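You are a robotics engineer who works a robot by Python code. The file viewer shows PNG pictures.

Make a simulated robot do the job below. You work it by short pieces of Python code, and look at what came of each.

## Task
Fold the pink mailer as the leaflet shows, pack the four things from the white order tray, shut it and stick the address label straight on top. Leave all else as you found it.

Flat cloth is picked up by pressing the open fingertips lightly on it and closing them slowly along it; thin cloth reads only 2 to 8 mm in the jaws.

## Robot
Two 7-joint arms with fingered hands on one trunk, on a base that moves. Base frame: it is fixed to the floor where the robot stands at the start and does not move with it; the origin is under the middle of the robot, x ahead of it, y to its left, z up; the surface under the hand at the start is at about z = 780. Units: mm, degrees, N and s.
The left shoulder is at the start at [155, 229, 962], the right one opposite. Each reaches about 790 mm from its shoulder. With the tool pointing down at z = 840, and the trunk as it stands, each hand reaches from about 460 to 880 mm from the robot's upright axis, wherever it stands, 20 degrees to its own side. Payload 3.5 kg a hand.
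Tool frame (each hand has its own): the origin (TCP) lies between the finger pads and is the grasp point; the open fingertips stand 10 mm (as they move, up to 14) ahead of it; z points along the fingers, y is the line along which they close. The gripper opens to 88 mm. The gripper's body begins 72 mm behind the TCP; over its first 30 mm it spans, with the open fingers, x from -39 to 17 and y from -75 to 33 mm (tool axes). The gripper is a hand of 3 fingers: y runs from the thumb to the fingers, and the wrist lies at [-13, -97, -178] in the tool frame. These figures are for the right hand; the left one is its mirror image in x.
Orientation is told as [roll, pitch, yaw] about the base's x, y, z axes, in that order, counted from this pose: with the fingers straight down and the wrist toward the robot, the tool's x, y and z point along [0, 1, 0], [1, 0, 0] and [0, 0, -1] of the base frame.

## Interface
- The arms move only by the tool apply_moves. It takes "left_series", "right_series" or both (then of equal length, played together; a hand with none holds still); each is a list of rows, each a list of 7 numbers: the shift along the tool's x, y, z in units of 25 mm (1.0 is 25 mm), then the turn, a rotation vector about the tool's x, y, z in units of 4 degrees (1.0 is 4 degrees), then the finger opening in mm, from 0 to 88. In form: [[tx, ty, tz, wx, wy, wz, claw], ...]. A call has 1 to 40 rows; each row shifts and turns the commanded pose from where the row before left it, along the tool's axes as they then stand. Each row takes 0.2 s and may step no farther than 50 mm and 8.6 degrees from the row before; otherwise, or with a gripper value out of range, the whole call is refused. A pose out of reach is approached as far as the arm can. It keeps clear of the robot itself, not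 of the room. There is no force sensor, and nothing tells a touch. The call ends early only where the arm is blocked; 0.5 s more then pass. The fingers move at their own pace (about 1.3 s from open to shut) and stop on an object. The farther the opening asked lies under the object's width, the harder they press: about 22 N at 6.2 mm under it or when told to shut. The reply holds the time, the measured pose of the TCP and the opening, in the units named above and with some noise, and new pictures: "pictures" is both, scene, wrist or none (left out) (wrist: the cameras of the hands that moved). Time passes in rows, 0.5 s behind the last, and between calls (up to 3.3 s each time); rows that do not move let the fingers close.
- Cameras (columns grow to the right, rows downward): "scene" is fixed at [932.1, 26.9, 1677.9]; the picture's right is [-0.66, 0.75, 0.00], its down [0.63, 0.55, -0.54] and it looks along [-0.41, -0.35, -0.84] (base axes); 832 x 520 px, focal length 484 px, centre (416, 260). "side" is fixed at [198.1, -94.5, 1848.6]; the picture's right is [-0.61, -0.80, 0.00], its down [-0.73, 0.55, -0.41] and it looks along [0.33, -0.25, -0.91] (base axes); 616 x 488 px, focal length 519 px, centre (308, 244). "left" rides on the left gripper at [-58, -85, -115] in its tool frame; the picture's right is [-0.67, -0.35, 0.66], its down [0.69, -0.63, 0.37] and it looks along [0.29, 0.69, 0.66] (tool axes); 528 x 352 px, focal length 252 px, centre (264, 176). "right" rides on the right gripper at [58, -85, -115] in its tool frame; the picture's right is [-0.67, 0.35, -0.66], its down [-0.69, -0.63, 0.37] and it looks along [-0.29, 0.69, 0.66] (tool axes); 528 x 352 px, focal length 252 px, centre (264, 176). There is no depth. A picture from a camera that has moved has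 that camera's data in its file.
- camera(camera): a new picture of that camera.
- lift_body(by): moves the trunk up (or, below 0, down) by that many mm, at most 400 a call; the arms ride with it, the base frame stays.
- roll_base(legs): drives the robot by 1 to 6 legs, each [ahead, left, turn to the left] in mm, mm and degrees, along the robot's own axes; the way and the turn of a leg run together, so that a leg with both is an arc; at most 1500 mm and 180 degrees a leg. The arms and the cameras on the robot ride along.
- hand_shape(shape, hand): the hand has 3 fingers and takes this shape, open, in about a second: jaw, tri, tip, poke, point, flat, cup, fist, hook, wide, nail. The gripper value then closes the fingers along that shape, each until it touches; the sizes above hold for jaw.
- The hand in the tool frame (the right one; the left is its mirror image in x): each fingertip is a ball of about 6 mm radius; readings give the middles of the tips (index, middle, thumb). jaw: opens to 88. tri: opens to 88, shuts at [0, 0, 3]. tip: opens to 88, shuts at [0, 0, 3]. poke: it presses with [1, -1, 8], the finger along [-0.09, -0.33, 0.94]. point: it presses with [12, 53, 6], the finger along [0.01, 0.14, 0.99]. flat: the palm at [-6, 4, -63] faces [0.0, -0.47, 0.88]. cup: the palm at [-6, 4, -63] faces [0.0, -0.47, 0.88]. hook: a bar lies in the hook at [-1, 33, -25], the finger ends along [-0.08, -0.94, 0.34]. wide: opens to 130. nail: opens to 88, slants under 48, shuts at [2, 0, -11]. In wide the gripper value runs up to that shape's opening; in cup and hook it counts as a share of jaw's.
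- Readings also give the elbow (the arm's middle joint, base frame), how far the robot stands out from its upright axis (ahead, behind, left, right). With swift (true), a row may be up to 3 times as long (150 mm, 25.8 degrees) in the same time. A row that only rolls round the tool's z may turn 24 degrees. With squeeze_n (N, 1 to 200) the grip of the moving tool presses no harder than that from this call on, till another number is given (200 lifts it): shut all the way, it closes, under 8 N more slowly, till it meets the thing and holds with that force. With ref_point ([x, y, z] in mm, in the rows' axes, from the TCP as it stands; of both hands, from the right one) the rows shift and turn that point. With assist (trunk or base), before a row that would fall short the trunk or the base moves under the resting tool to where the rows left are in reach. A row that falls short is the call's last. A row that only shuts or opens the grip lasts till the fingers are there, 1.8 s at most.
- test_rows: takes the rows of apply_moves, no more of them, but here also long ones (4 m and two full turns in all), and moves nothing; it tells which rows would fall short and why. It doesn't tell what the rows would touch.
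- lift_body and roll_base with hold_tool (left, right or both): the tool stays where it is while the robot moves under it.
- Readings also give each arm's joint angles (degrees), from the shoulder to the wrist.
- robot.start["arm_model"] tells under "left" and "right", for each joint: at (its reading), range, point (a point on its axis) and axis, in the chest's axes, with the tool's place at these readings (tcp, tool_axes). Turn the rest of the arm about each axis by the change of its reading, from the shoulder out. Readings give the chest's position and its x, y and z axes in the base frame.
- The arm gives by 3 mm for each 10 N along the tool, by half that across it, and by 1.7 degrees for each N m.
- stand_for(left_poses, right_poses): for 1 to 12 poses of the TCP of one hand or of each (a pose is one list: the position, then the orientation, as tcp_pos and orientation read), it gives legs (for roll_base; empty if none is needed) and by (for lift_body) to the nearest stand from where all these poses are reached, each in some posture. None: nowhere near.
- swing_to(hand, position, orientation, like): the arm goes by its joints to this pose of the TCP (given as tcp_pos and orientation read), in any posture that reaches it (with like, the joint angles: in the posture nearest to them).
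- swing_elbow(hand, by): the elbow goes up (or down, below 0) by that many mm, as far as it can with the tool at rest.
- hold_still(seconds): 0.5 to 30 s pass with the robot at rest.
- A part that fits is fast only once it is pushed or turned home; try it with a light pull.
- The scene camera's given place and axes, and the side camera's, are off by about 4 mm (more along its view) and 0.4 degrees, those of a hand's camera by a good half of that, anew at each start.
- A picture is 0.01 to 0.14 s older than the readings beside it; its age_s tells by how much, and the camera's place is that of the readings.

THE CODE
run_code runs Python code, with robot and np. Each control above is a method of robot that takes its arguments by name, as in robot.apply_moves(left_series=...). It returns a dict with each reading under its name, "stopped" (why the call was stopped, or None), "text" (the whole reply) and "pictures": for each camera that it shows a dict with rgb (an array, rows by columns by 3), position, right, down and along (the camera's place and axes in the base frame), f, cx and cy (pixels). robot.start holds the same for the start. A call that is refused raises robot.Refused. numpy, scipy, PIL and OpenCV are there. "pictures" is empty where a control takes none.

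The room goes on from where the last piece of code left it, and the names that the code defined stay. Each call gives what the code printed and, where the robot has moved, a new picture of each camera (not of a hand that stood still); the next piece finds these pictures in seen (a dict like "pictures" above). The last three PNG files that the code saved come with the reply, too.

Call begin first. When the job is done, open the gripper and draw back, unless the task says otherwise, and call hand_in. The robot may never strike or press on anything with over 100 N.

Request:
begin()

```text
The code runs in /workdir/runs/start0.
time: 0.0
left_tcp_pos: [465.6, 45.4, 1028.5]
left_orientation: [0.0, 0.0, 0.0]
left_width: 87.6
left_shape: jaw
left_fingertips: [[-5.4, 48.4, 1.6], [8.9, 50.2, 2.7], [-0.1, -50.6, 0.1]]
left_joint angles: [154.6, 60.8, -76.5, 114.8, 139.2, -116.9, 127.0]
left_elbow: [351.3, 343.6, 1160.4]
right_tcp_pos: [407.3, -370.6, 1014.5]
right_orientation: [0.2, 0.0, 0.0]
right_width: 87.4
right_shape: jaw
right_fingertips: [[5.3, 49.3, 2.8], [-9.1, 50.2, 3.0], [-0.4, -49.8, 0.9]]
right_joint angles: [84.8, 147.2, -32.7, 123.0, 151.2, -78.9, 42.1]
right_elbow: [40.4, -450.2, 1115.7]
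trunk travel left (down, up): [-50.0, 405.0]
robot x, y, heading: [3.1, 1.5, 0.1]
stands out: [529.0, 247.0, 401.0, 529.0]
chest position: [98.9, -1.1, 947.2]
chest axes: [[0.9084, 0.0004, -0.4181], [0.0, 1.0, 0.0009], [0.4181, -0.0009, 0.9084]]
at 0 s; pictures: scene, right, left, side
```

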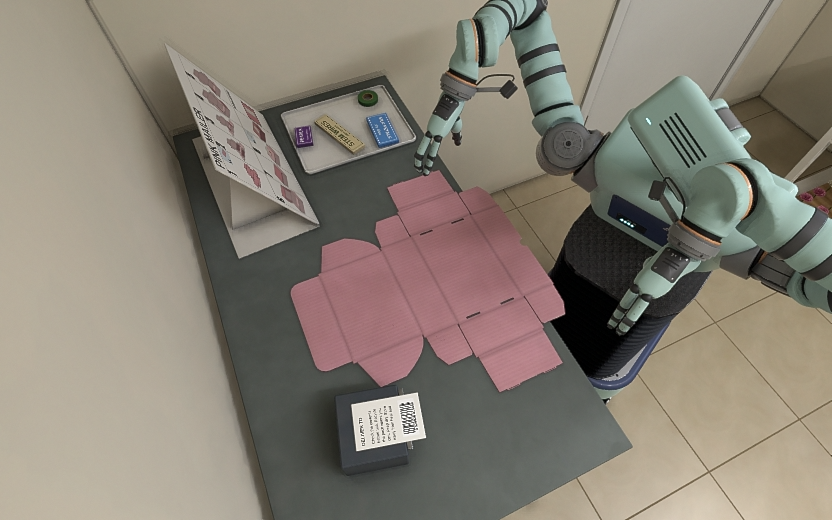

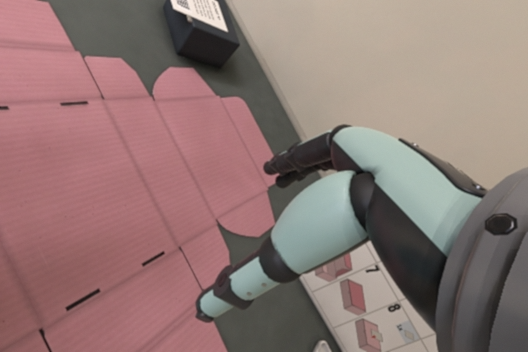

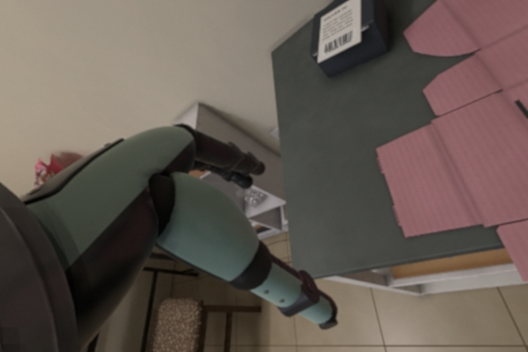

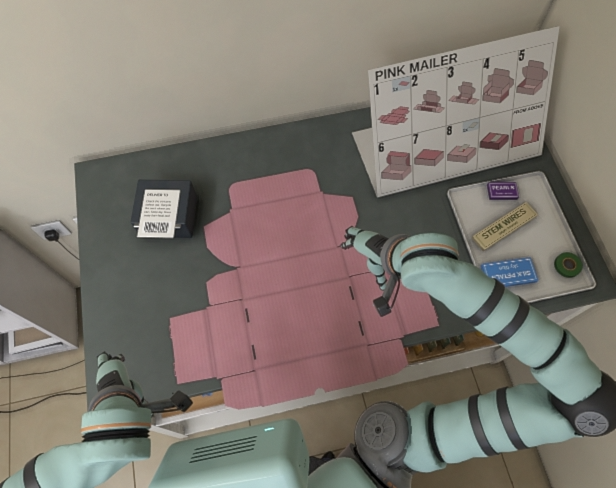

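```python
from PIL import Image
import cv2, json
s=robot.start
print(s.keys())
print(s['arm_model'])
P=s['pictures']
for k,v in P.items():
    print(k,{a:b for a,b in v.items() if a!='rgb'})
def crop(img,box,scale,name):
    im=Image.fromarray(img).crop(box)
    im=im.resize((int(im.width*scale),int(im.height*scale)),Image.LANCZOS)
    im.save(name)
crop(P['side']['rgb'],(360,20,570,205),6,'a.png')
crop(P['side']['rgb'],(120,150,450,420),4,'b.png')
crop(P['scene']['rgb'],(270,150,590,410),4,'c.png')
```

```text
dict_keys(['stopped', 'text', 'time', 'left_tcp_pos', 'left_orientation', 'left_width', 'left_shape', 'left_fingertips', 'left_joint angles', 'left_elbow', 'right_tcp_pos', 'right_orientation', 'right_width', 'right_shape', 'right_fingertips', 'right_joint angles', 'right_elbow', 'trunk travel left (down, up)', 'robot x, y, heading', 'stands out', 'chest position', 'chest axes', 'pictures', 'arm_model'])
{'left': {'at': [154.6, 60.76, -76.55, 114.77, 139.17, -116.89, 127.02], 'range': [[-66.0, 170.0], [-23.0, 147.0], [-147.0, 147.0], [2.0, 144.0], [-164.0, 164.0], [-164.0, 164.0], [-172.0, 172.0]], 'point': [[36.0, 173.9, -0.1], [44.5, 230.1, 36.1], [72.3, 272.2, 111.0], [139.3, 344.9, 299.4], [142.7, 255.4, 333.8], [131.0, 61.9, 348.5], [179.5, 61.9, 322.6]], 'axis': [[0.0008, -0.9556, -0.2947], [-0.905, -0.1261, 0.4064], [-0.3078, -0.4656, -0.8298], [0.9485, -0.0811, -0.3063], [0.0606, 0.9953, -0.076], [-0.7672, 0.5206, -0.3746], [-0.8819, 0.0003, 0.4714]], 'slides': [False, False, False, False, False, False, False], 'tcp': [293.7, 49.1, 228.0], 'tool_axes': [[-0.0004, 1.0, -0.0013], [0.9072, 0.0009, 0.4207], [0.4207, -0.001, -0.9072]]}, 'right': {'at': [84.84, 147.17, -32.66, 122.97, 151.2, -78.94, 42.14], 'range': [[-66.0, 170.0], [-23.0, 147.0], [-147.0, 147.0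], [2.0, 144.0], [-164.0, 164.0], [-164.0, 164.0], [-172.0, 172.0]], 'point': [[35.9, -172.1, 0.2], [55.6, -234.2, 17.6], [-2.3, -298.7, 42.9], [-123.5, -452.0, 127.0], [-62.3, -442.5, 200.3], [84.4, -382.2, 312.6], [133.0, -382.2, 286.6]], 'axis': [[-0.0015, -0.9551, 0.2963], [-0.0863, -0.2951, -0.9516], [-0.6413, -0.7145, 0.2797], [-0.5953, 0.6933, 0.4061], [0.7552, 0.31, 0.5776], [0.7149, -0.6425, 0.2761], [0.8821, 0.0005, -0.4712]], 'slides': [False, False, False, False, False, False, False], 'tcp': [247.2, -369.4, 192.0], 'tool_axes': [[0.0001, 1.0, 0.0011], [0.9071, -0.0005, 0.4209], [0.4209, 0.001, -0.9071]]}}
scene {'position': array([ 932.1,   26.9, 1677.9]), 'right': array([-0.657 ,  0.7539,  0.    ]), 'down': array([ 0.6347,  0.5531, -0.5397]), 'along': array([-0.4069, -0.3546, -0.8419]), 'f': 483.6, 'cx': 416.0, 'cy': 260.0, 'age_s': 0.081}
right {'position': array([ 322.7, -313. , 1129.4]), 'right': array([ 0.3493, -0.672 ,  0.6529]), 'down': array([-0.6307, -0.6841, -0.3666]), 'along': array([ 0.693 , -0.2837, -0.6628]), 'f': 252.4, 'cx': 264.0, 'cy': 176.0, 'age_s': 0.092}
left {'position': array([ 378.9,  -11.4, 1142.8]), 'right': array([-0.3484, -0.6693, -0.6562]), 'down': array([-0.6298,  0.6857, -0.3649]), 'along': array([ 0.6942,  0.2861, -0.6605]), 'f': 252.4, 'cx': 264.0, 'cy': 176.0, 'age_s': 0.077}
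side {'position': array([ 198.1,  -94.5, 1848.6]), 'right': array([-0.606 , -0.7955,  0.    ]), 'down': array([-0.7254,  0.5526, -0.4104]), 'along': array([ 0.3265, -0.2487, -0.9119]), 'f': 518.6, 'cx': 308.0, 'cy': 244.0, 'age_s': 0.098}
at 0 s; pictures: a.png, b.png, c.png
```

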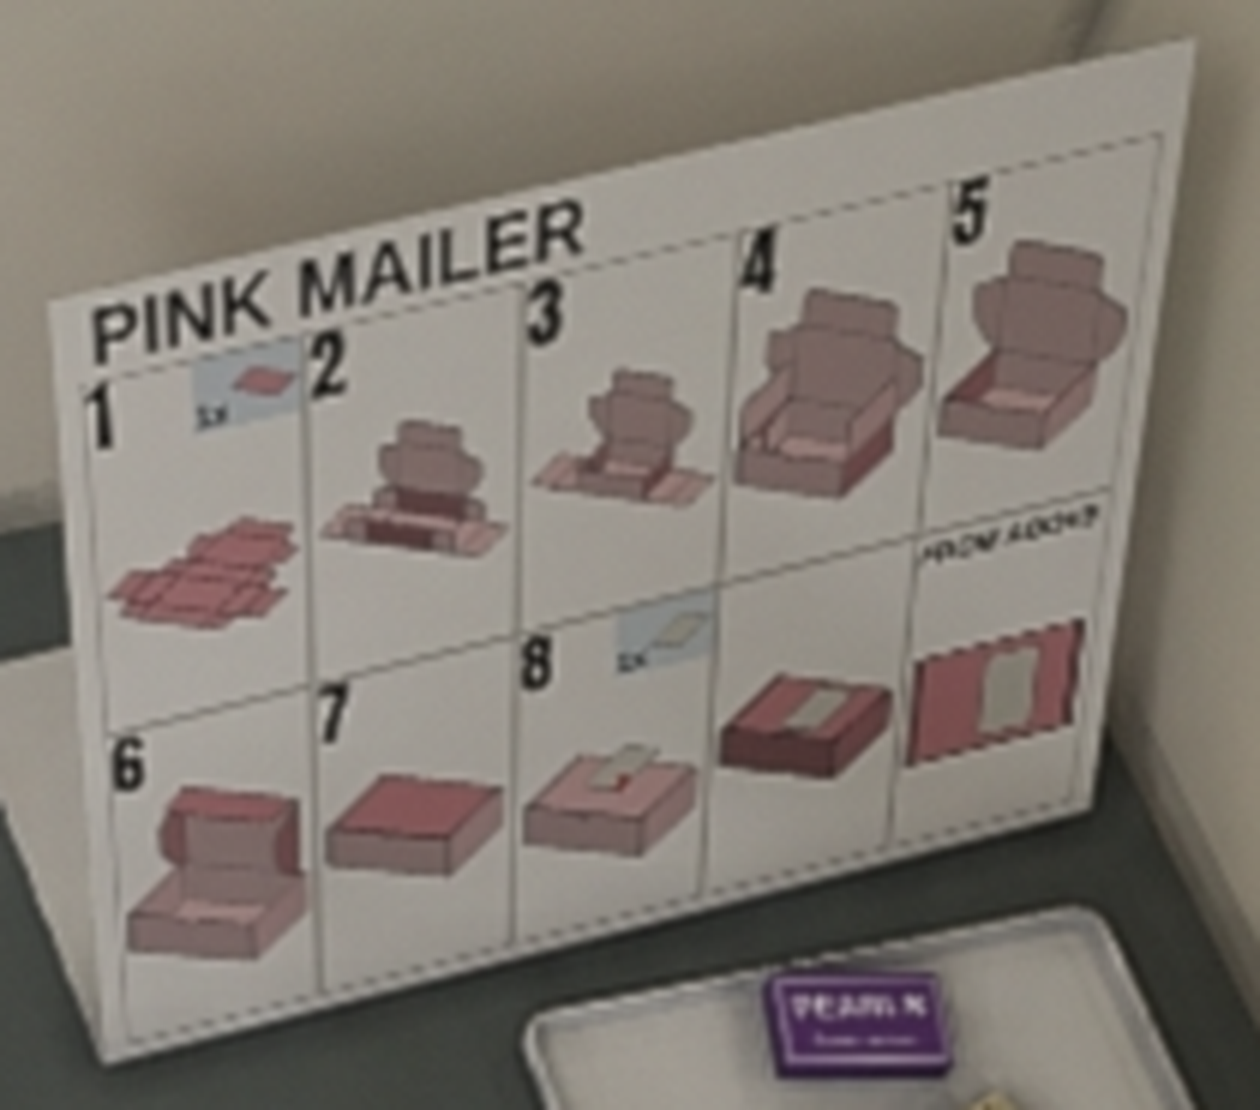

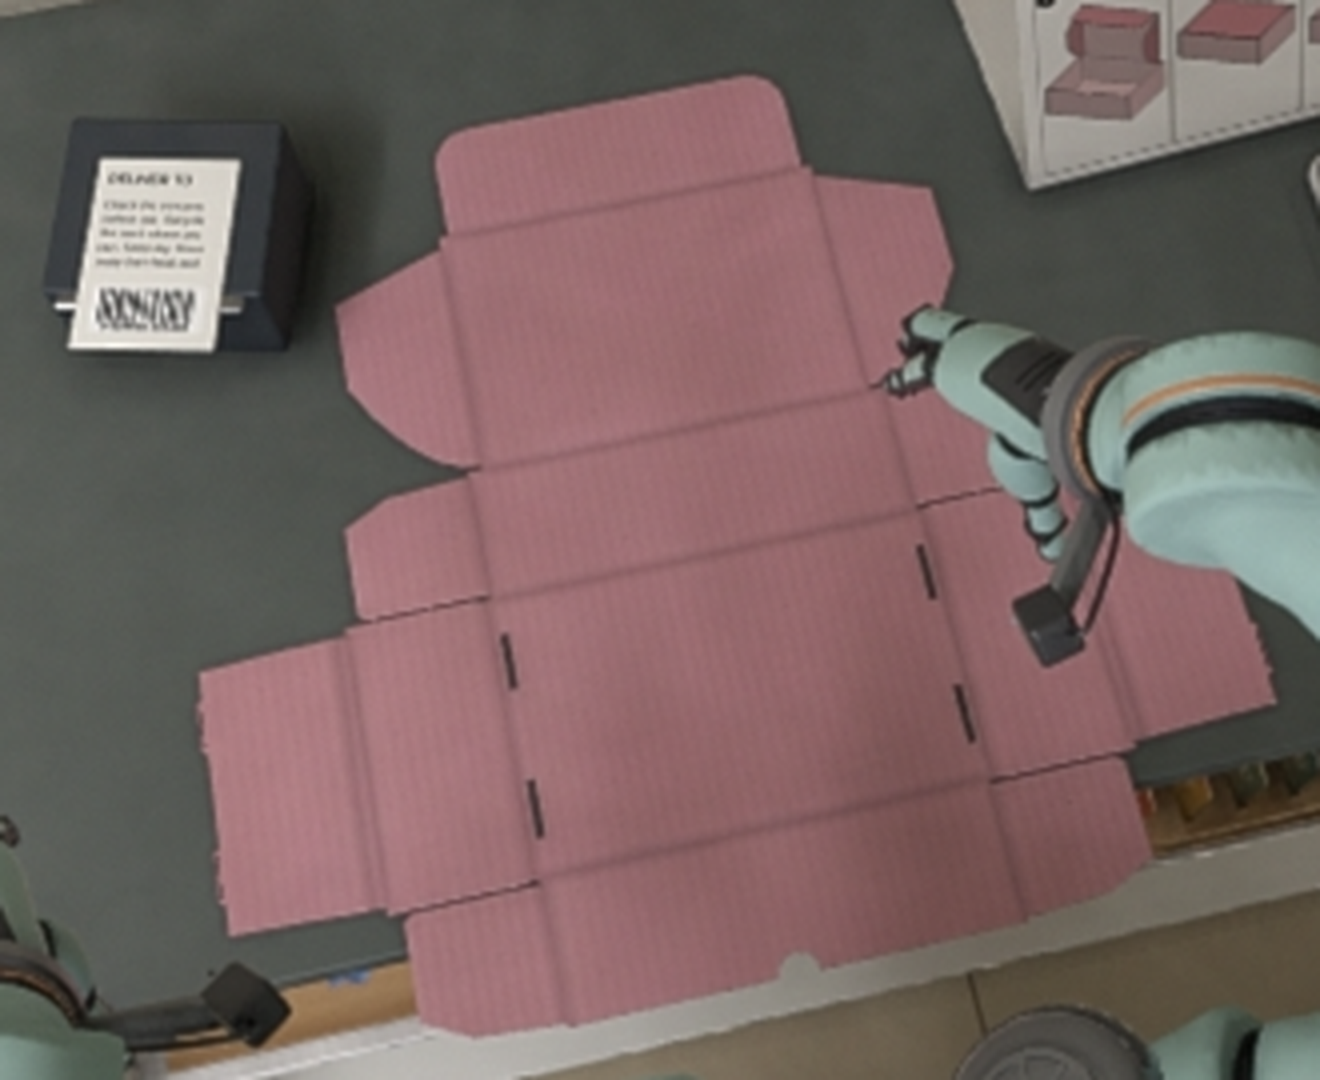

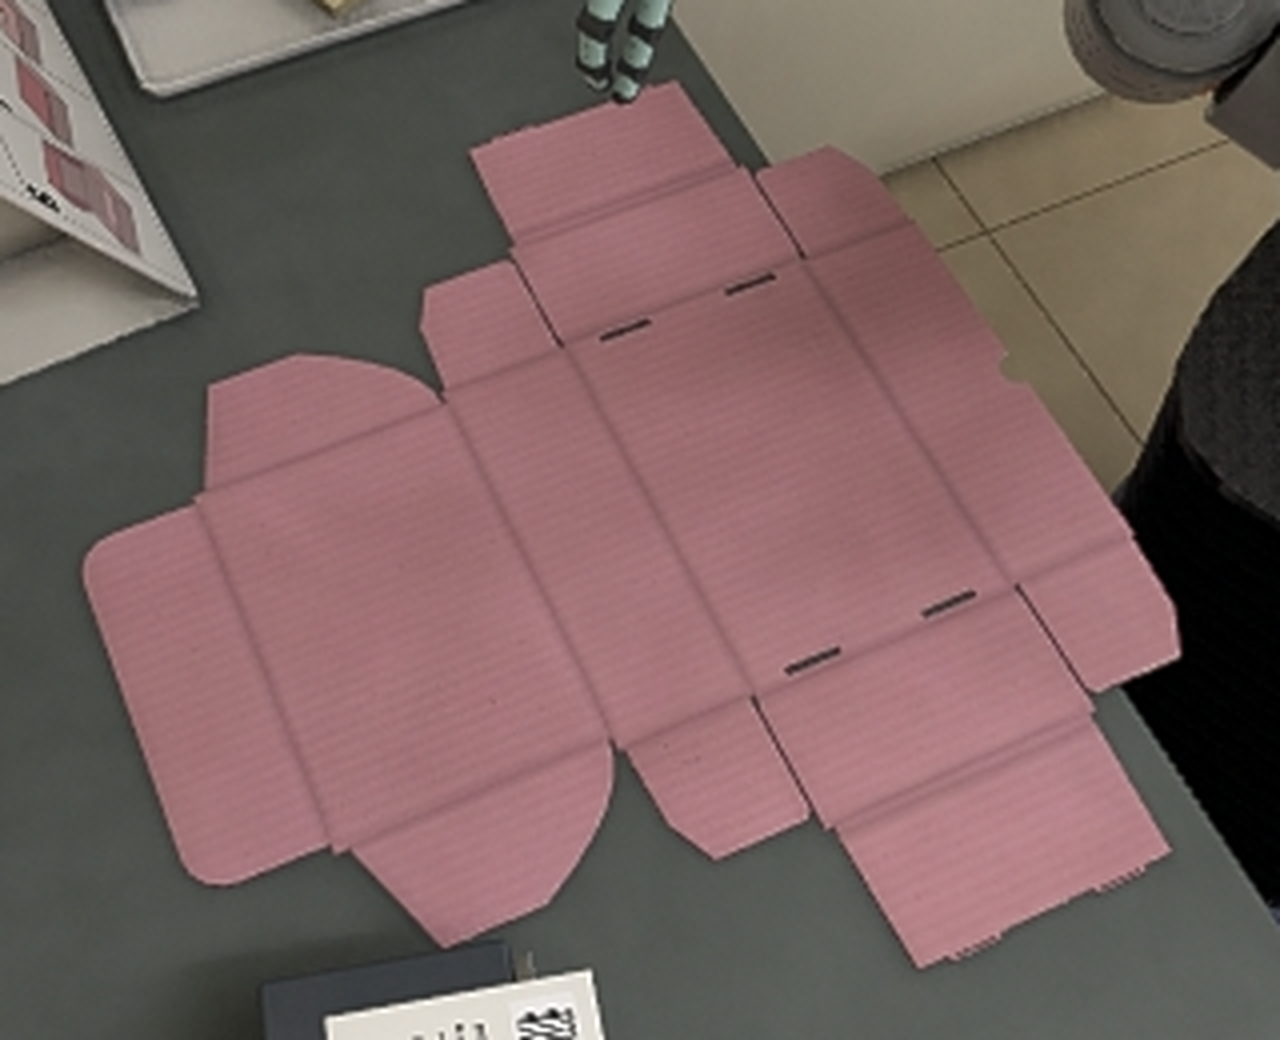

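```python
def ray(c,u,v):
    d=np.array(c['along'])+(u-c['cx'])/c['f']*np.array(c['right'])+(v-c['cy'])/c['f']*np.array(c['down'])
    return np.array(c['position'],float),d/np.linalg.norm(d)
def onz(c,u,v,z):
    o,d=ray(c,u,v); return o+d*(z-o[2])/d[2]
def tri(*obs):
    A=np.zeros((3,3));b=np.zeros(3);rs=[]
    for c,u,v in obs:
        o,d=ray(c,u,v);M=np.eye(3)-np.outer(d,d);A+=M;b+=M@o;rs.append((o,d))
    p=np.linalg.solve(A,b)
    return p,[float(np.linalg.norm(np.cross(p-o,d))) for o,d in rs]
def proj(c,p):
    q=np.array(p,float)-c['position'];z=q@c['along']
    return np.stack([c['cx']+c['f']*(q@c['right'])/z,c['cy']+c['f']*(q@c['down'])/z],-1)
sc,sd=P['scene'],P['side']
pairs={'Lin_back':((920,968),(200,673)),'Lin_front':((1171,851),(230,936)),'Rin_front':((678,82),(1277,703)),
'base_FL':((1017,585),(540,882)),'base_BL':((753,697),(490,597)),'base_FR':((804,258),(990,781)),'base_BR':((563,345),(918,507)),
'lidL':((333,852),(441,238)),'lidR':((195,497),(810,167)),'dustL':((446,946),(335,307))}
for k,(a,b) in pairs.items():
    p,e=tri((sc,270+a[0]/4,150+a[1]/4),(sd,120+b[0]/4,150+b[1]/4))
    print(k,p.round(1),np.round(e,1))
```

```text
Lin_back [618.5 -43.6 783.8] [4.8 4.8]
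Lin_front [492.3  14.7 784. ] [4.5 4.5]
Rin_front [ 261.1 -485.4  783.1] [4.9 4.9]
base_FL [ 419.7 -124.1  784. ] [4.8 4.8]
base_BL [ 560.3 -189.2  782.5] [5.1 5.1]
base_FR [ 320.9 -339.5  784.5] [3.9 3.9]
base_BR [ 460.2 -404.9  784.7] [4.3 4.3]
lidL [ 758.1 -290.8  781.8] [4.2 4.2]
lidR [ 665.1 -490.   781.8] [4.6 4.6]
dustL [ 756.5 -217.2  784.4] [4.4 4.4]
at 0 s; pictures: none, as the robot has not moved
```

```python
TH=np.radians(-24.7)
U=np.array([np.cos(TH),np.sin(TH),0]);V=np.array([-np.sin(TH),np.cos(TH),0]);Z=np.array([0,0,1.])
RT=np.stack([U,V,Z],1)
def T2B(p): return np.array(p,float)@RT.T
def B2T(p): return np.array(p,float)@RT
from PIL import ImageDraw
def topview(c,z,ur,vr,s,name,grid=50):
    us=np.arange(ur[1],ur[0],-1/s);vs=np.arange(vr[1],vr[0],-1/s)
    UU,VV=np.meshgrid(us,vs,indexing='ij')
    pts=T2B(np.stack([UU,VV,np.full_like(UU,z)],-1))
    px=proj(c,pts).astype(np.float32)-0.5
    im=cv2.remap(c['rgb'],px[...,0],px[...,1],cv2.INTER_CUBIC)
    im=Image.fromarray(im);d=ImageDraw.Draw(im,'RGBA')
    if grid:
        for u in range(int(np.ceil(ur[0]/grid)*grid),int(ur[1]),grid):
            y=(ur[1]-u)*s;d.line([(0,y),(im.width,y)],fill=(0,255,255,60));d.text((2,y),str(u),fill=(255,255,0,255))
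        for v in range(int(np.ceil(vr[0]/grid)*grid),int(vr[1]),grid):
            x=(vr[1]-v)*s;d.line([(x,0),(x,im.height)],fill=(0,255,255,60));d.text((x,2),str(v),fill=(255,255,0,255))
    im.save(name)
topview(sc,783,(300,1050),(-750,500),1.2,'a.png')
topview(sd,783,(300,1050),(-750,500),1.2,'b.png')
for k,(a,b) in pairs.items():
    print(k,B2T(onz(sc,270+a[0]/4,150+a[1]/4,783)).round(1),B2T(onz(sd,120+b[0]/4,150+b[1]/4,783)).round(1))
```

```text
Lin_back [577.2 222.7 783. ] [583. 215. 783.]
Lin_front [438.2 222.6 783. ] [443.7 215.5 783. ]
Rin_front [ 437.9 -327.   783. ] [ 443.2 -336.   783. ]
base_FL [430.2  66.3 783. ] [436.1  58.8 783. ]
base_BL [585.5  66.9 783. ] [591.1  58.2 783. ]
base_FR [ 430.9 -171.7  783. ] [ 436.2 -177.8  783. ]
base_BR [ 584.7 -172.5  783. ] [ 590.9 -179.2  783. ]
lidL [807.9  56.7 783. ] [812.7  49.4 783. ]
lidR [ 806.4 -162.   783. ] [ 812.  -170.6  783. ]
dustL [775.4 122.  783. ] [781.8 115.6 783. ]
at 0 s; pictures: a.png, b.png
```

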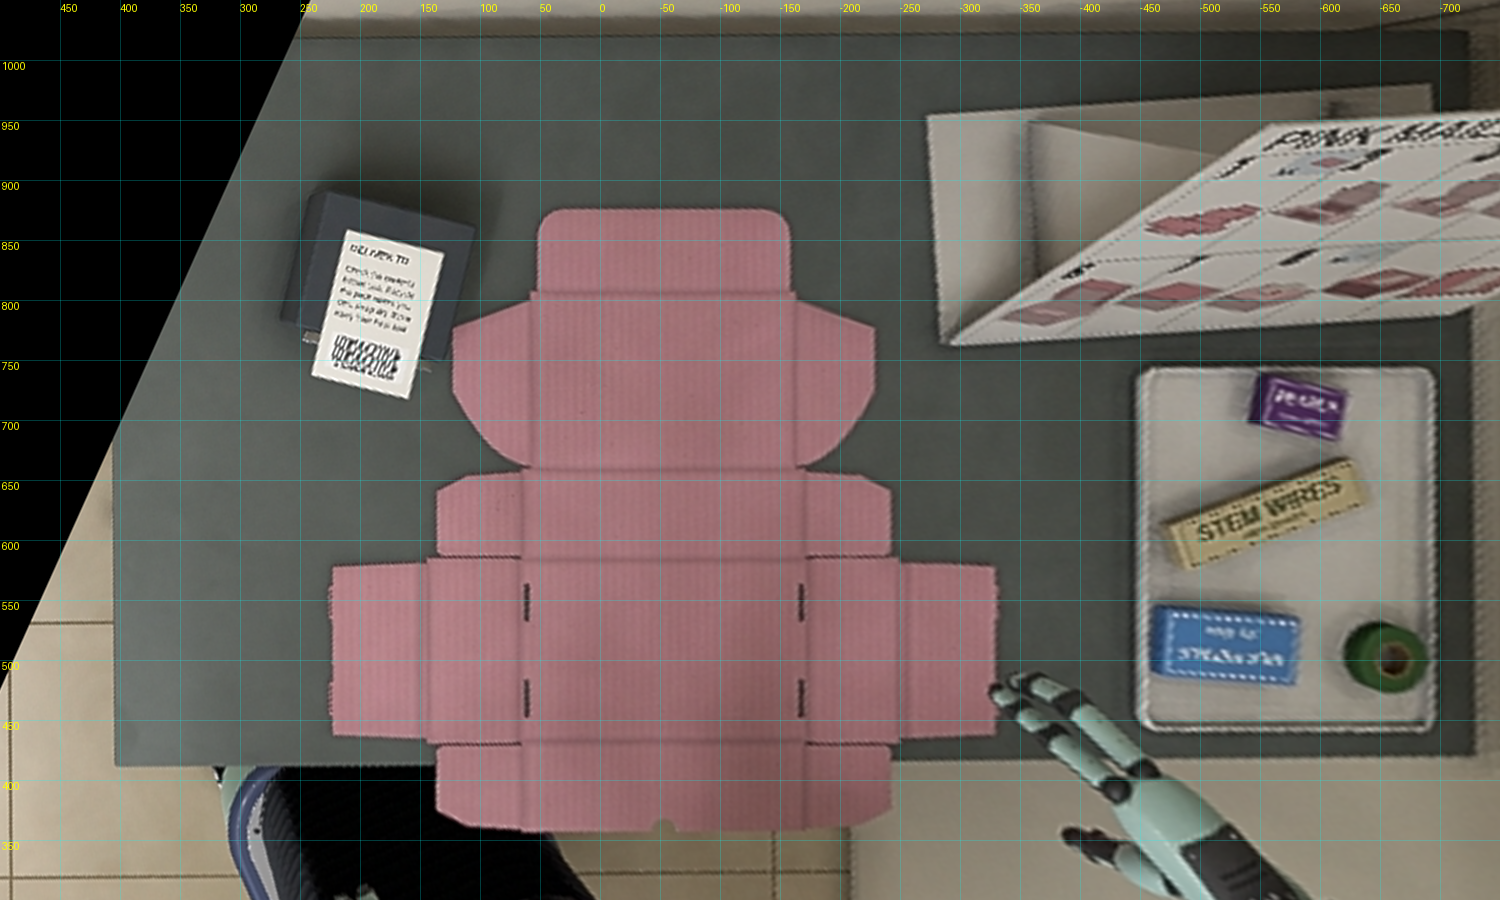

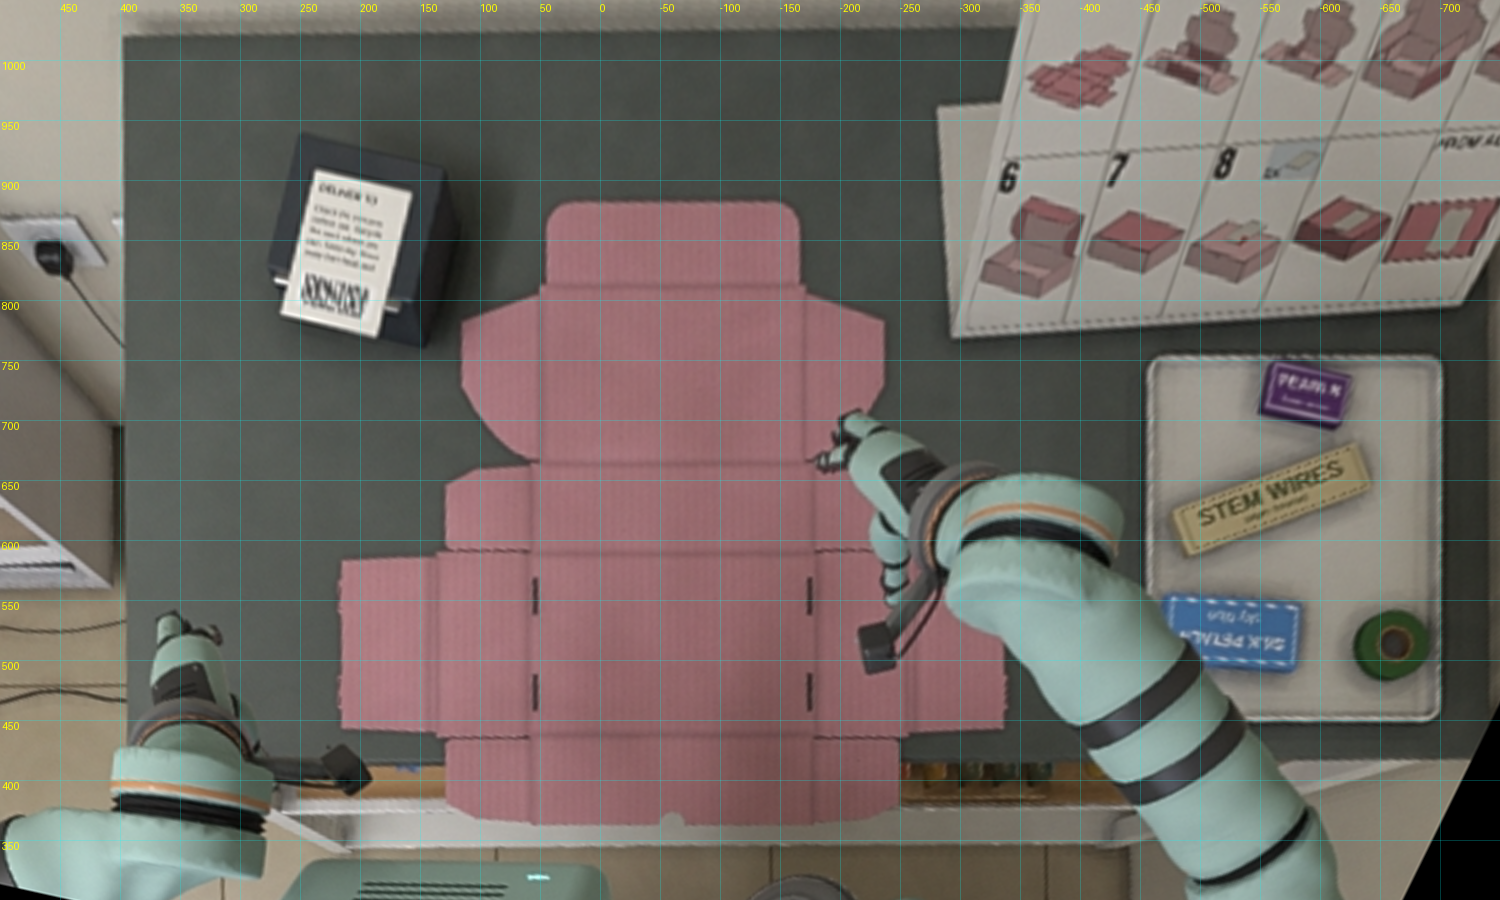

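```python
import time
from scipy.spatial.transform import Rotation as Rot
R0=np.array([[0,1,0],[1,0,0],[0,0,-1.]]).T
def o2R(o): return Rot.from_euler('xyz',o,degrees=True).as_matrix()@R0
def R2o(R): return Rot.from_matrix(R@R0.T).as_euler('xyz',degrees=True)
last=robot.start
def upd(r):
    global last
    last=r
    if r.get('stopped'): print('STOPPED:',r['stopped'])
    return r
def meas(h): return B2T(last[h+'_tcp_pos']), RT.T@o2R(last[h+'_orientation'])
def show():
    for h in('left','right'):
        p,R=meas(h);print(h,p.round(1),R2o(R).round(1),'w',last[h+'_width'],last[h+'_shape'],'elb',B2T(last[h+'_elbow']).round(0),'q',np.round(last[h+'_joint angles']))
    print('t',last['time'],'base',last['robot x, y, heading'],B2T(list(last['robot x, y, heading'][:2])+[0]).round(0),'trunk',last['trunk travel left (down, up)'],'out',last['stands out'])
show()
tgt=T2B([-60,-56,0]);print(tgt)
r=upd(robot.roll_base(legs=[[float(tgt[0]-3),float(tgt[1]-1.5),0],[0,0,-24.8]]))
print(r['text']);show()
```

```text
left [ 404.   235.8 1028.5] [ 0.   0.  24.7] w 87.6 jaw elb [ 176.  459. 1160.] q [ 155.   61.  -76.  115.  139. -117.  127.]
right [ 524.9 -166.5 1014.5] [ 0.2  0.  24.7] w 87.4 jaw elb [ 225. -392. 1116.] q [ 85. 147. -33. 123. 151. -79.  42.]
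t 0.0 base [3.1, 1.5, 0.1] [2. 3. 0.] trunk [-50.0, 405.0] out [529.0, 247.0, 401.0, 529.0]
[-77.91104678 -25.80443351   0.        ]
time: 2.4
left_tcp_pos: [361.6, -175.5, 1028.3]
left_orientation: [0.1, 0.3, -24.2]
left_width: 87.6
left_shape: jaw
left_fingertips: [[-5.4, 48.4, 1.6], [8.9, 50.2, 2.7], [-0.1, -50.6, 0.1]]
left_joint angles: [154.6, 60.8, -76.6, 114.8, 139.2, -116.9, 127.0]
left_elbow: [377.6, 143.7, 1160.9]
right_tcp_pos: [138.2, -532.0, 1014.3]
right_orientation: [0.3, 0.0, -24.3]
right_width: 87.5
right_shape: jaw
right_fingertips: [[5.3, 49.3, 2.8], [-9.1, 50.2, 3.0], [-0.4, -49.8, 0.9]]
right_joint angles: [84.8, 147.2, -32.7, 123.0, 151.3, -79.0, 42.1]
right_elbow: [-233.4, -458.7, 1114.5]
trunk travel left (down, up): [-50.0, 405.0]
robot x, y, heading: [-83.1, -29.0, -24.2]
stands out: [529.0, 256.0, 402.0, 528.0]
chest position: [7.8, -68.6, 947.3]
chest axes: [[0.8288, -0.3715, -0.4185], [0.4092, 0.9125, 0.0004], [0.3817, -0.1715, 0.9082]]
left [ 401.9   -8.3 1028.3] [0.1 0.3 0.5] w 87.6 jaw elb [ 283.  288. 1161.] q [ 155.   61.  -77.  115.  139. -117.  127.]
right [ 347.9 -425.6 1014.3] [0.3 0.  0.4] w 87.5 jaw elb [ -20. -514. 1114.] q [ 85. 147. -33. 123. 151. -79.  42.]
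t 2.4 base [-83.1, -29.0, -24.2] [-63. -61.   0.] trunk [-50.0, 405.0] out [529.0, 256.0, 402.0, 528.0]
at 2 s; pictures: scene, right, left, side
```

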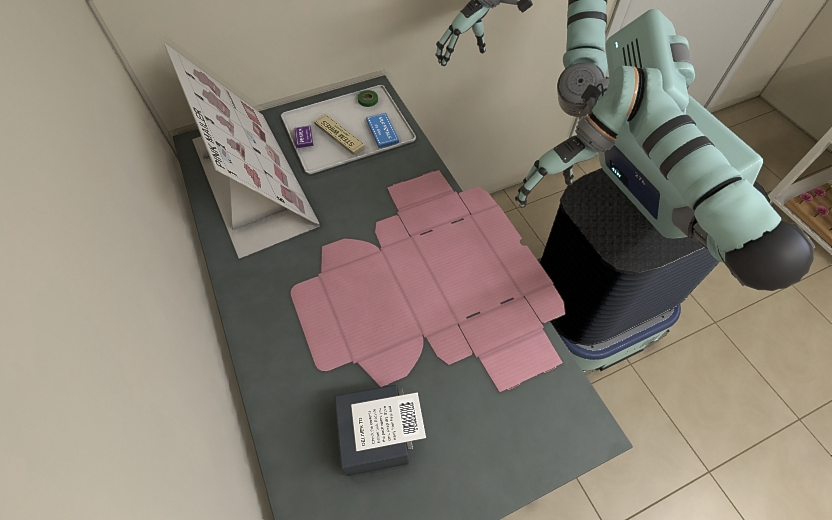

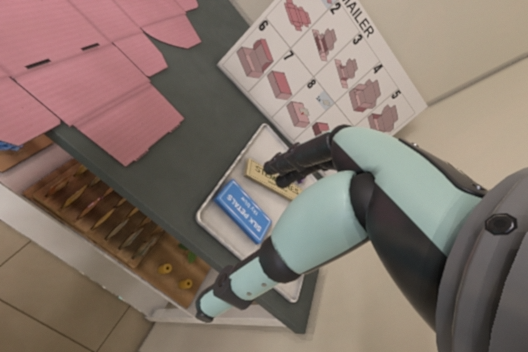

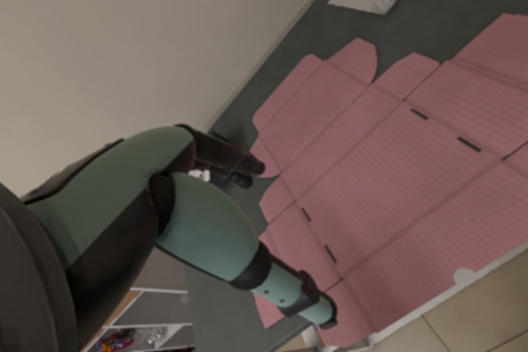

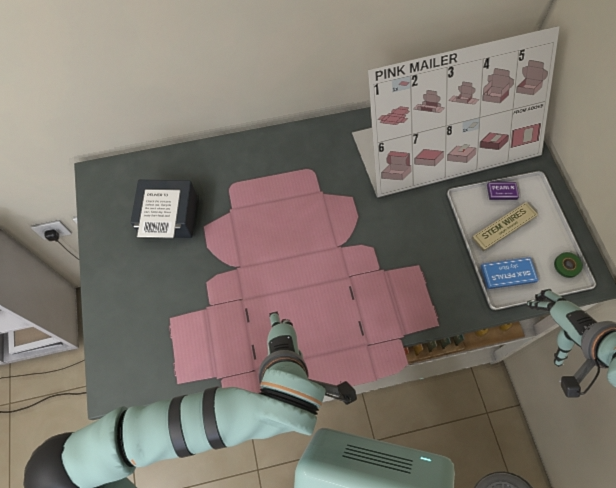

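```python
from scipy.spatial.transform import Slerp
CMD={}
def sync(h=None):
    for k in ([h] if h else ['left','right']):
        p,R=meas(k); w=CMD[k][2] if k in CMD else 88.
        CMD[k]=(p,R,w)
sync()
def O(r=0,p=0,y=0): return o2R([r,p,y])
def interp(start,wps,step=20,astep=6):
    # wps: list of (p,R,w[,n]); None keeps
    out=[];p0,R_0,w0=start
    for wp in wps:
        p1=p0 if wp[0] is None else np.array(wp[0],float)
        R1=R_0 if len(wp)<2 or wp[1] is None else wp[1]
        w1=w0 if len(wp)<3 or wp[2] is None else wp[2]
        rv=Rot.from_matrix(R_0.T@R1).as_rotvec()
        n=max(1,int(np.ceil(np.linalg.norm(p1-p0)/step-1e-6)),int(np.ceil(np.degrees(np.linalg.norm(rv))/astep-1e-6)))
        if len(wp)>3: n=max(n,wp[3])
        for i in range(1,n+1):
            t=i/n; out.append((p0+(p1-p0)*t,R_0@Rot.from_rotvec(rv*t).as_matrix(),w0+(w1-w0)*t if n>1 and (len(wp)>4) else w1))
        p0,R_0,w0=p1,R1,w1
    return out
def torows(start,poses):
    rows=[];p0,R_0,_=start
    for p,R,w in poses:
        t=R_0.T@(p-p0)/25;rv=np.degrees(Rot.from_matrix(R_0.T@R).as_rotvec())/4
        rows.append([float(x) for x in (*t,*rv,w)]);p0,R_0=p,R
    return rows
def mv(L=None,R=None,step=20,astep=6,quiet=False,**kw):
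    seq={}
    if L is not None: seq['left']=interp(CMD['left'],L,step,astep)
    if R is not None: seq['right']=interp(CMD['right'],R,step,astep)
    n=max(len(s) for s in seq.values())
    for h in seq: seq[h]+= [seq[h][-1]]*(n-len(seq[h]))
    ok=True
    for i in range(0,n,40):
        a={h+'_series':torows(CMD[h],s[i:i+40]) for h,s in seq.items()}
        r=upd(robot.apply_moves(**a,**kw))
        for h,s in seq.items(): CMD[h]=s[i:i+40][-1]
        bad=r.get('stopped') or 'short' in r['text']
        if bad:
            print(r['text'][:700]); ok=False
            for h in seq: sync(h)
            break
    if not quiet:
        for h in seq:
            p,Rm=meas(h);print(h,'at',p.round(1),R2o(Rm).round(1),'err',(p-CMD[h][0]).round(1),np.degrees(Rot.from_matrix(Rm@CMD[h][1].T).as_rotvec()).round(1),'w',last[h+'_width'],'q',np.round(last[h+'_joint angles']).astype(int).tolist())
    return ok
def test(L=None,R=None,step=40,astep=8):
    a={}
    seq={}
    if L is not None: seq['left']=interp(CMD['left'],L,step,astep)
    if R is not None: seq['right']=interp(CMD['right'],R,step,astep)
    n=max(len(s) for s in seq.values())
    if n>40: return test(L,R,step*1.5,astep*1.5)
    for h in seq: seq[h]+= [seq[h][-1]]*(n-len(seq[h]))
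    r=robot.test_rows(**{h+'_series':torows(CMD[h],s) for h,s in seq.items()})
    print(n,'rows:',r['text']);return r
def cam(n):
    r=robot.camera(camera=n);return r['pictures'][n]
def big(c,name,scale=2.5,box=None):
    im=Image.fromarray(c['rgb'])
    if box: im=im.crop(box)
    im.resize((int(im.width*scale),int(im.height*scale)),Image.LANCZOS).save(name)
for a,b in [((167,43),(559,27)),((319,225),(378,197))]:
    pass
p,e=tri((sc,319,225),(sd,378,197));print(B2T(p),e)
p,e=tri((sc,167,43),(sd,368,70));print(B2T(p),e)
p,e=tri((sc,262,113),(sd,559,27));print(B2T(p),e)
r=test(R=[([640,-480,1010],O(0,0,0))])
```

```text
[ 766.62794326 -291.59431934  783.58371037] [3.5257436842531376, 3.5257436842529857]
[ 850.08666043 -260.254968   1228.43177047] [72.93499872481256, 72.93499872481249]
[ 826.40890668 -547.86891382 1057.64712597] [114.29053605723645, 114.29053605723635]
8 rows: every row is in reach
right fingertips at the last pose, as now bent (base frame): [[426.0, -718.0, 1010.0], [421.0, -732.0, 1009.0], [334.0, -682.0, 1011.0]]
at 2 s; pictures: scene, side
```

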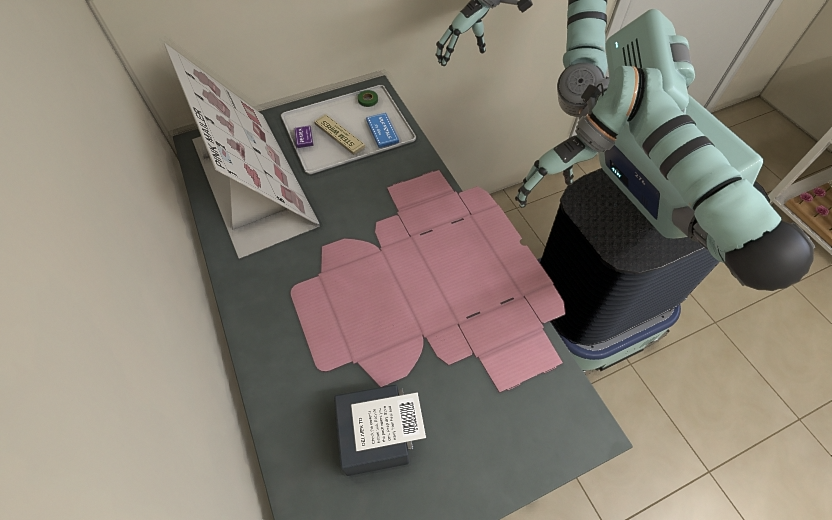

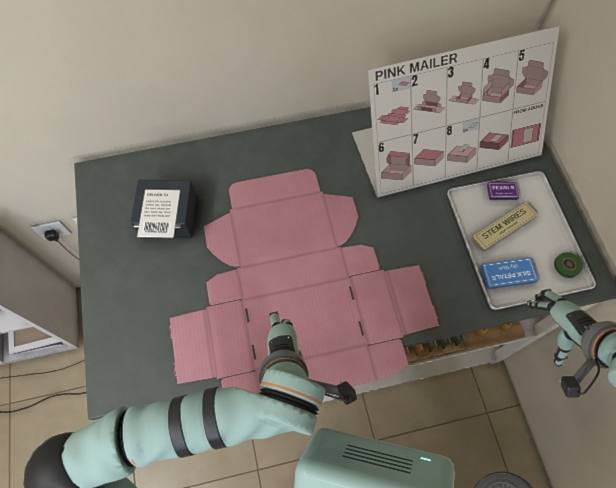

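```python
p,e=tri((sc,215,172),(sd,368,70));print(B2T(p),e)
p,e=tri((sc,167,43),(sd,559,27));print(B2T(p),e)
r=upd(robot.hand_shape(shape='poke',hand='right'));print(r['text'])
mv(R=[([680,-520,930],O(0,0,0))],step=35)
c=cam('right');big(c,'a.png',3)
```

```text
[ 919.64723713 -281.29336137 1038.65556813] [4.3980238025829825, 4.398023802583115]
[ 936.18593371 -696.15464187 1047.44846946] [4.757142587426492, 4.757142587425925]
time: 4.0
left_tcp_pos: [361.2, -173.9, 1028.2]
left_orientation: [0.1, 0.1, -24.0]
left_width: 87.6
left_shape: jaw
left_fingertips: [[-5.4, 48.4, 1.6], [8.9, 50.2, 2.7], [-0.1, -50.6, 0.1]]
left_joint angles: [154.6, 60.7, -76.6, 114.7, 139.2, -116.9, 127.0]
left_elbow: [377.8, 142.2, 1161.9]
right_tcp_pos: [138.1, -532.4, 1014.3]
right_orientation: [0.3, 0.0, -24.2]
right_width: 0.0
right_shape: poke
right_fingertips: [[0.9, 3.7, 3.8], [-7.6, -2.8, -35.6], [8.9, 2.6, -32.2]]
right_joint angles: [84.9, 147.2, -32.8, 123.0, 151.3, -78.9, 42.1]
right_elbow: [-231.8, -456.2, 1112.4]
trunk travel left (down, up): [-50.0, 405.0]
robot x, y, heading: [-83.1, -28.9, -24.1]
stands out: [529.0, 256.0, 401.0, 529.0]
chest position: [7.4, -68.8, 947.4]
chest axes: [[0.8294, -0.3704, -0.4181], [0.4082, 0.9129, 0.001], [0.3814, -0.1715, 0.9084]]
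right at [ 678.7 -520.6  931.8] [-0.3  0.   0.1] err [-1.3 -0.6  1.8] [-0.3 -0.   0.1] w 0.0 q [100, 68, -28, 46, 95, -100, 26]
at 7 s; pictures: scene, right, side, a.png
```

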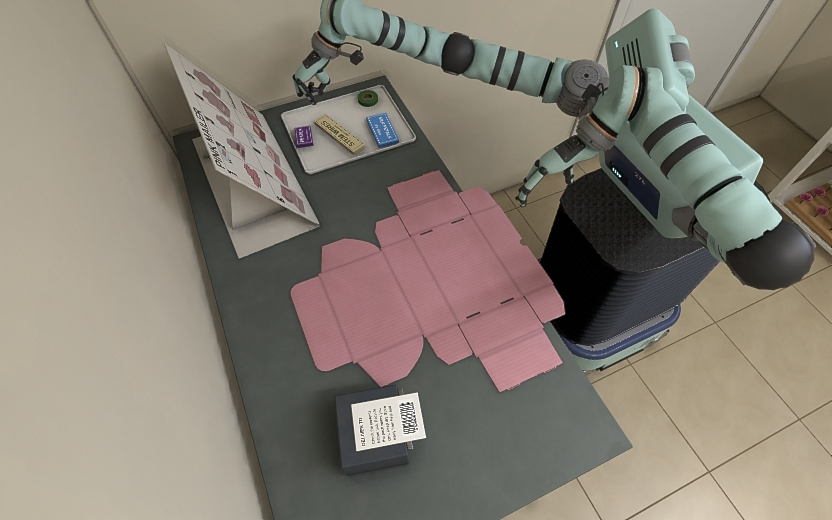

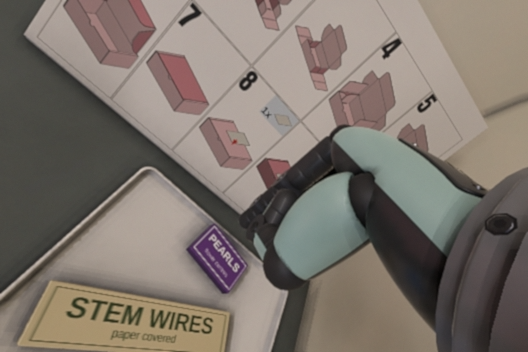

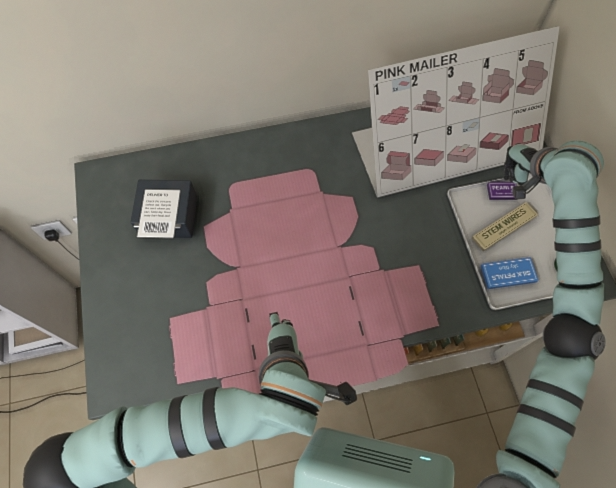

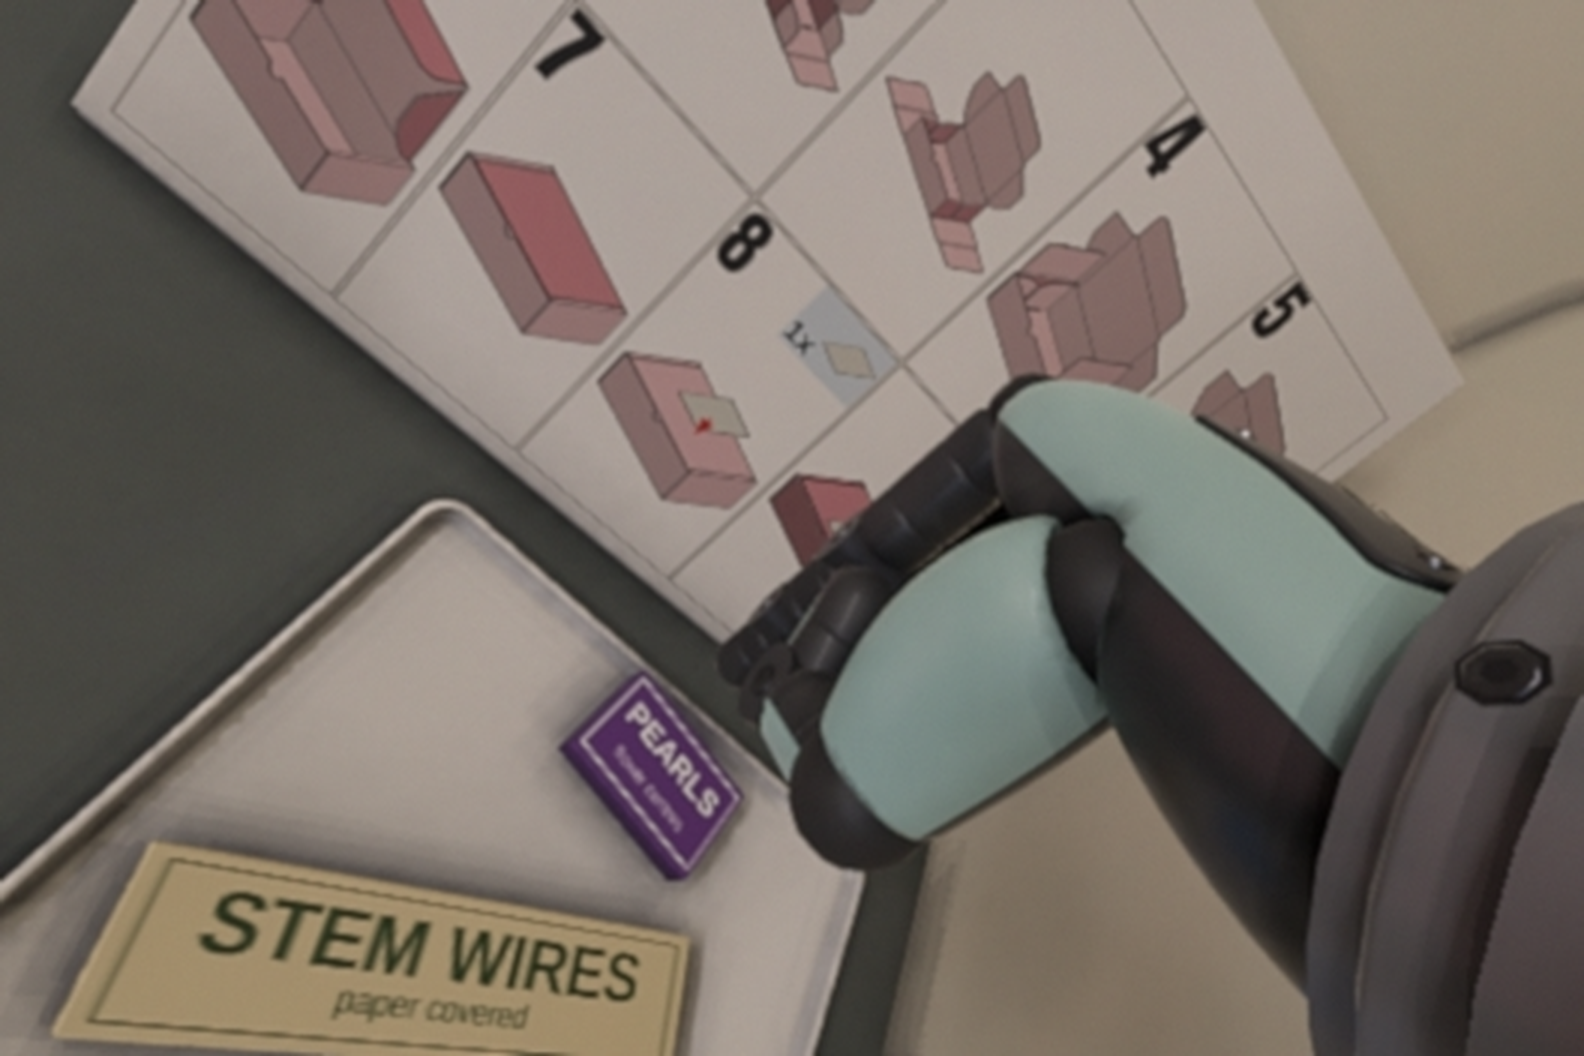

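```python
def planeview(c,o,ex,ey,W,H,s,name):
    xs=np.arange(0,W,1/s);ys=np.arange(0,H,1/s)
    X,Y=np.meshgrid(xs,ys)
    pts=T2B(np.array(o)+X[...,None]*ex+Y[...,None]*ey)
    px=proj(c,pts).astype(np.float32)-0.5
    im=cv2.remap(c['rgb'],px[...,0],px[...,1],cv2.INTER_CUBIC)
    if name: Image.fromarray(im).save(name)
    return im
TL=np.array([919.6,-281.3,1040]);TR=np.array([936.2,-696,1044]);BL=np.array([766.6,-291.6,783.6])
ex=(TR-TL)/np.linalg.norm(TR-TL);ey=(BL-TL)/np.linalg.norm(BL-TL)
mv(R=[([690,-560,940],O(0,-10,-35))],step=35)
c1=cam('right');planeview(c1,TL-10*ex-10*ey,ex,ey,440,320,3,'a.png')
mv(R=[([690,-440,990],O(0,-15,-25))],step=35)
c2=cam('right');planeview(c2,TL-10*ex-10*ey,ex,ey,440,320,3,'b.png');
```

```text
right at [ 689.5 -559.5  941.3] [  0.   -9.8 -34.8] err [-0.5  0.5  1.3] [0.1 0.2 0.2] w 0.0 q [98, 71, -34, 57, 74, -97, 65]
right at [ 690.1 -439.8  991.7] [ -0.3 -14.6 -25.1] err [0.1 0.2 1.7] [-0.1  0.5 -0.2] w 0.0 q [102, 67, -34, 73, 77, -108, 75]
at 11 s; pictures: scene, right, side, a.png, b.png
```

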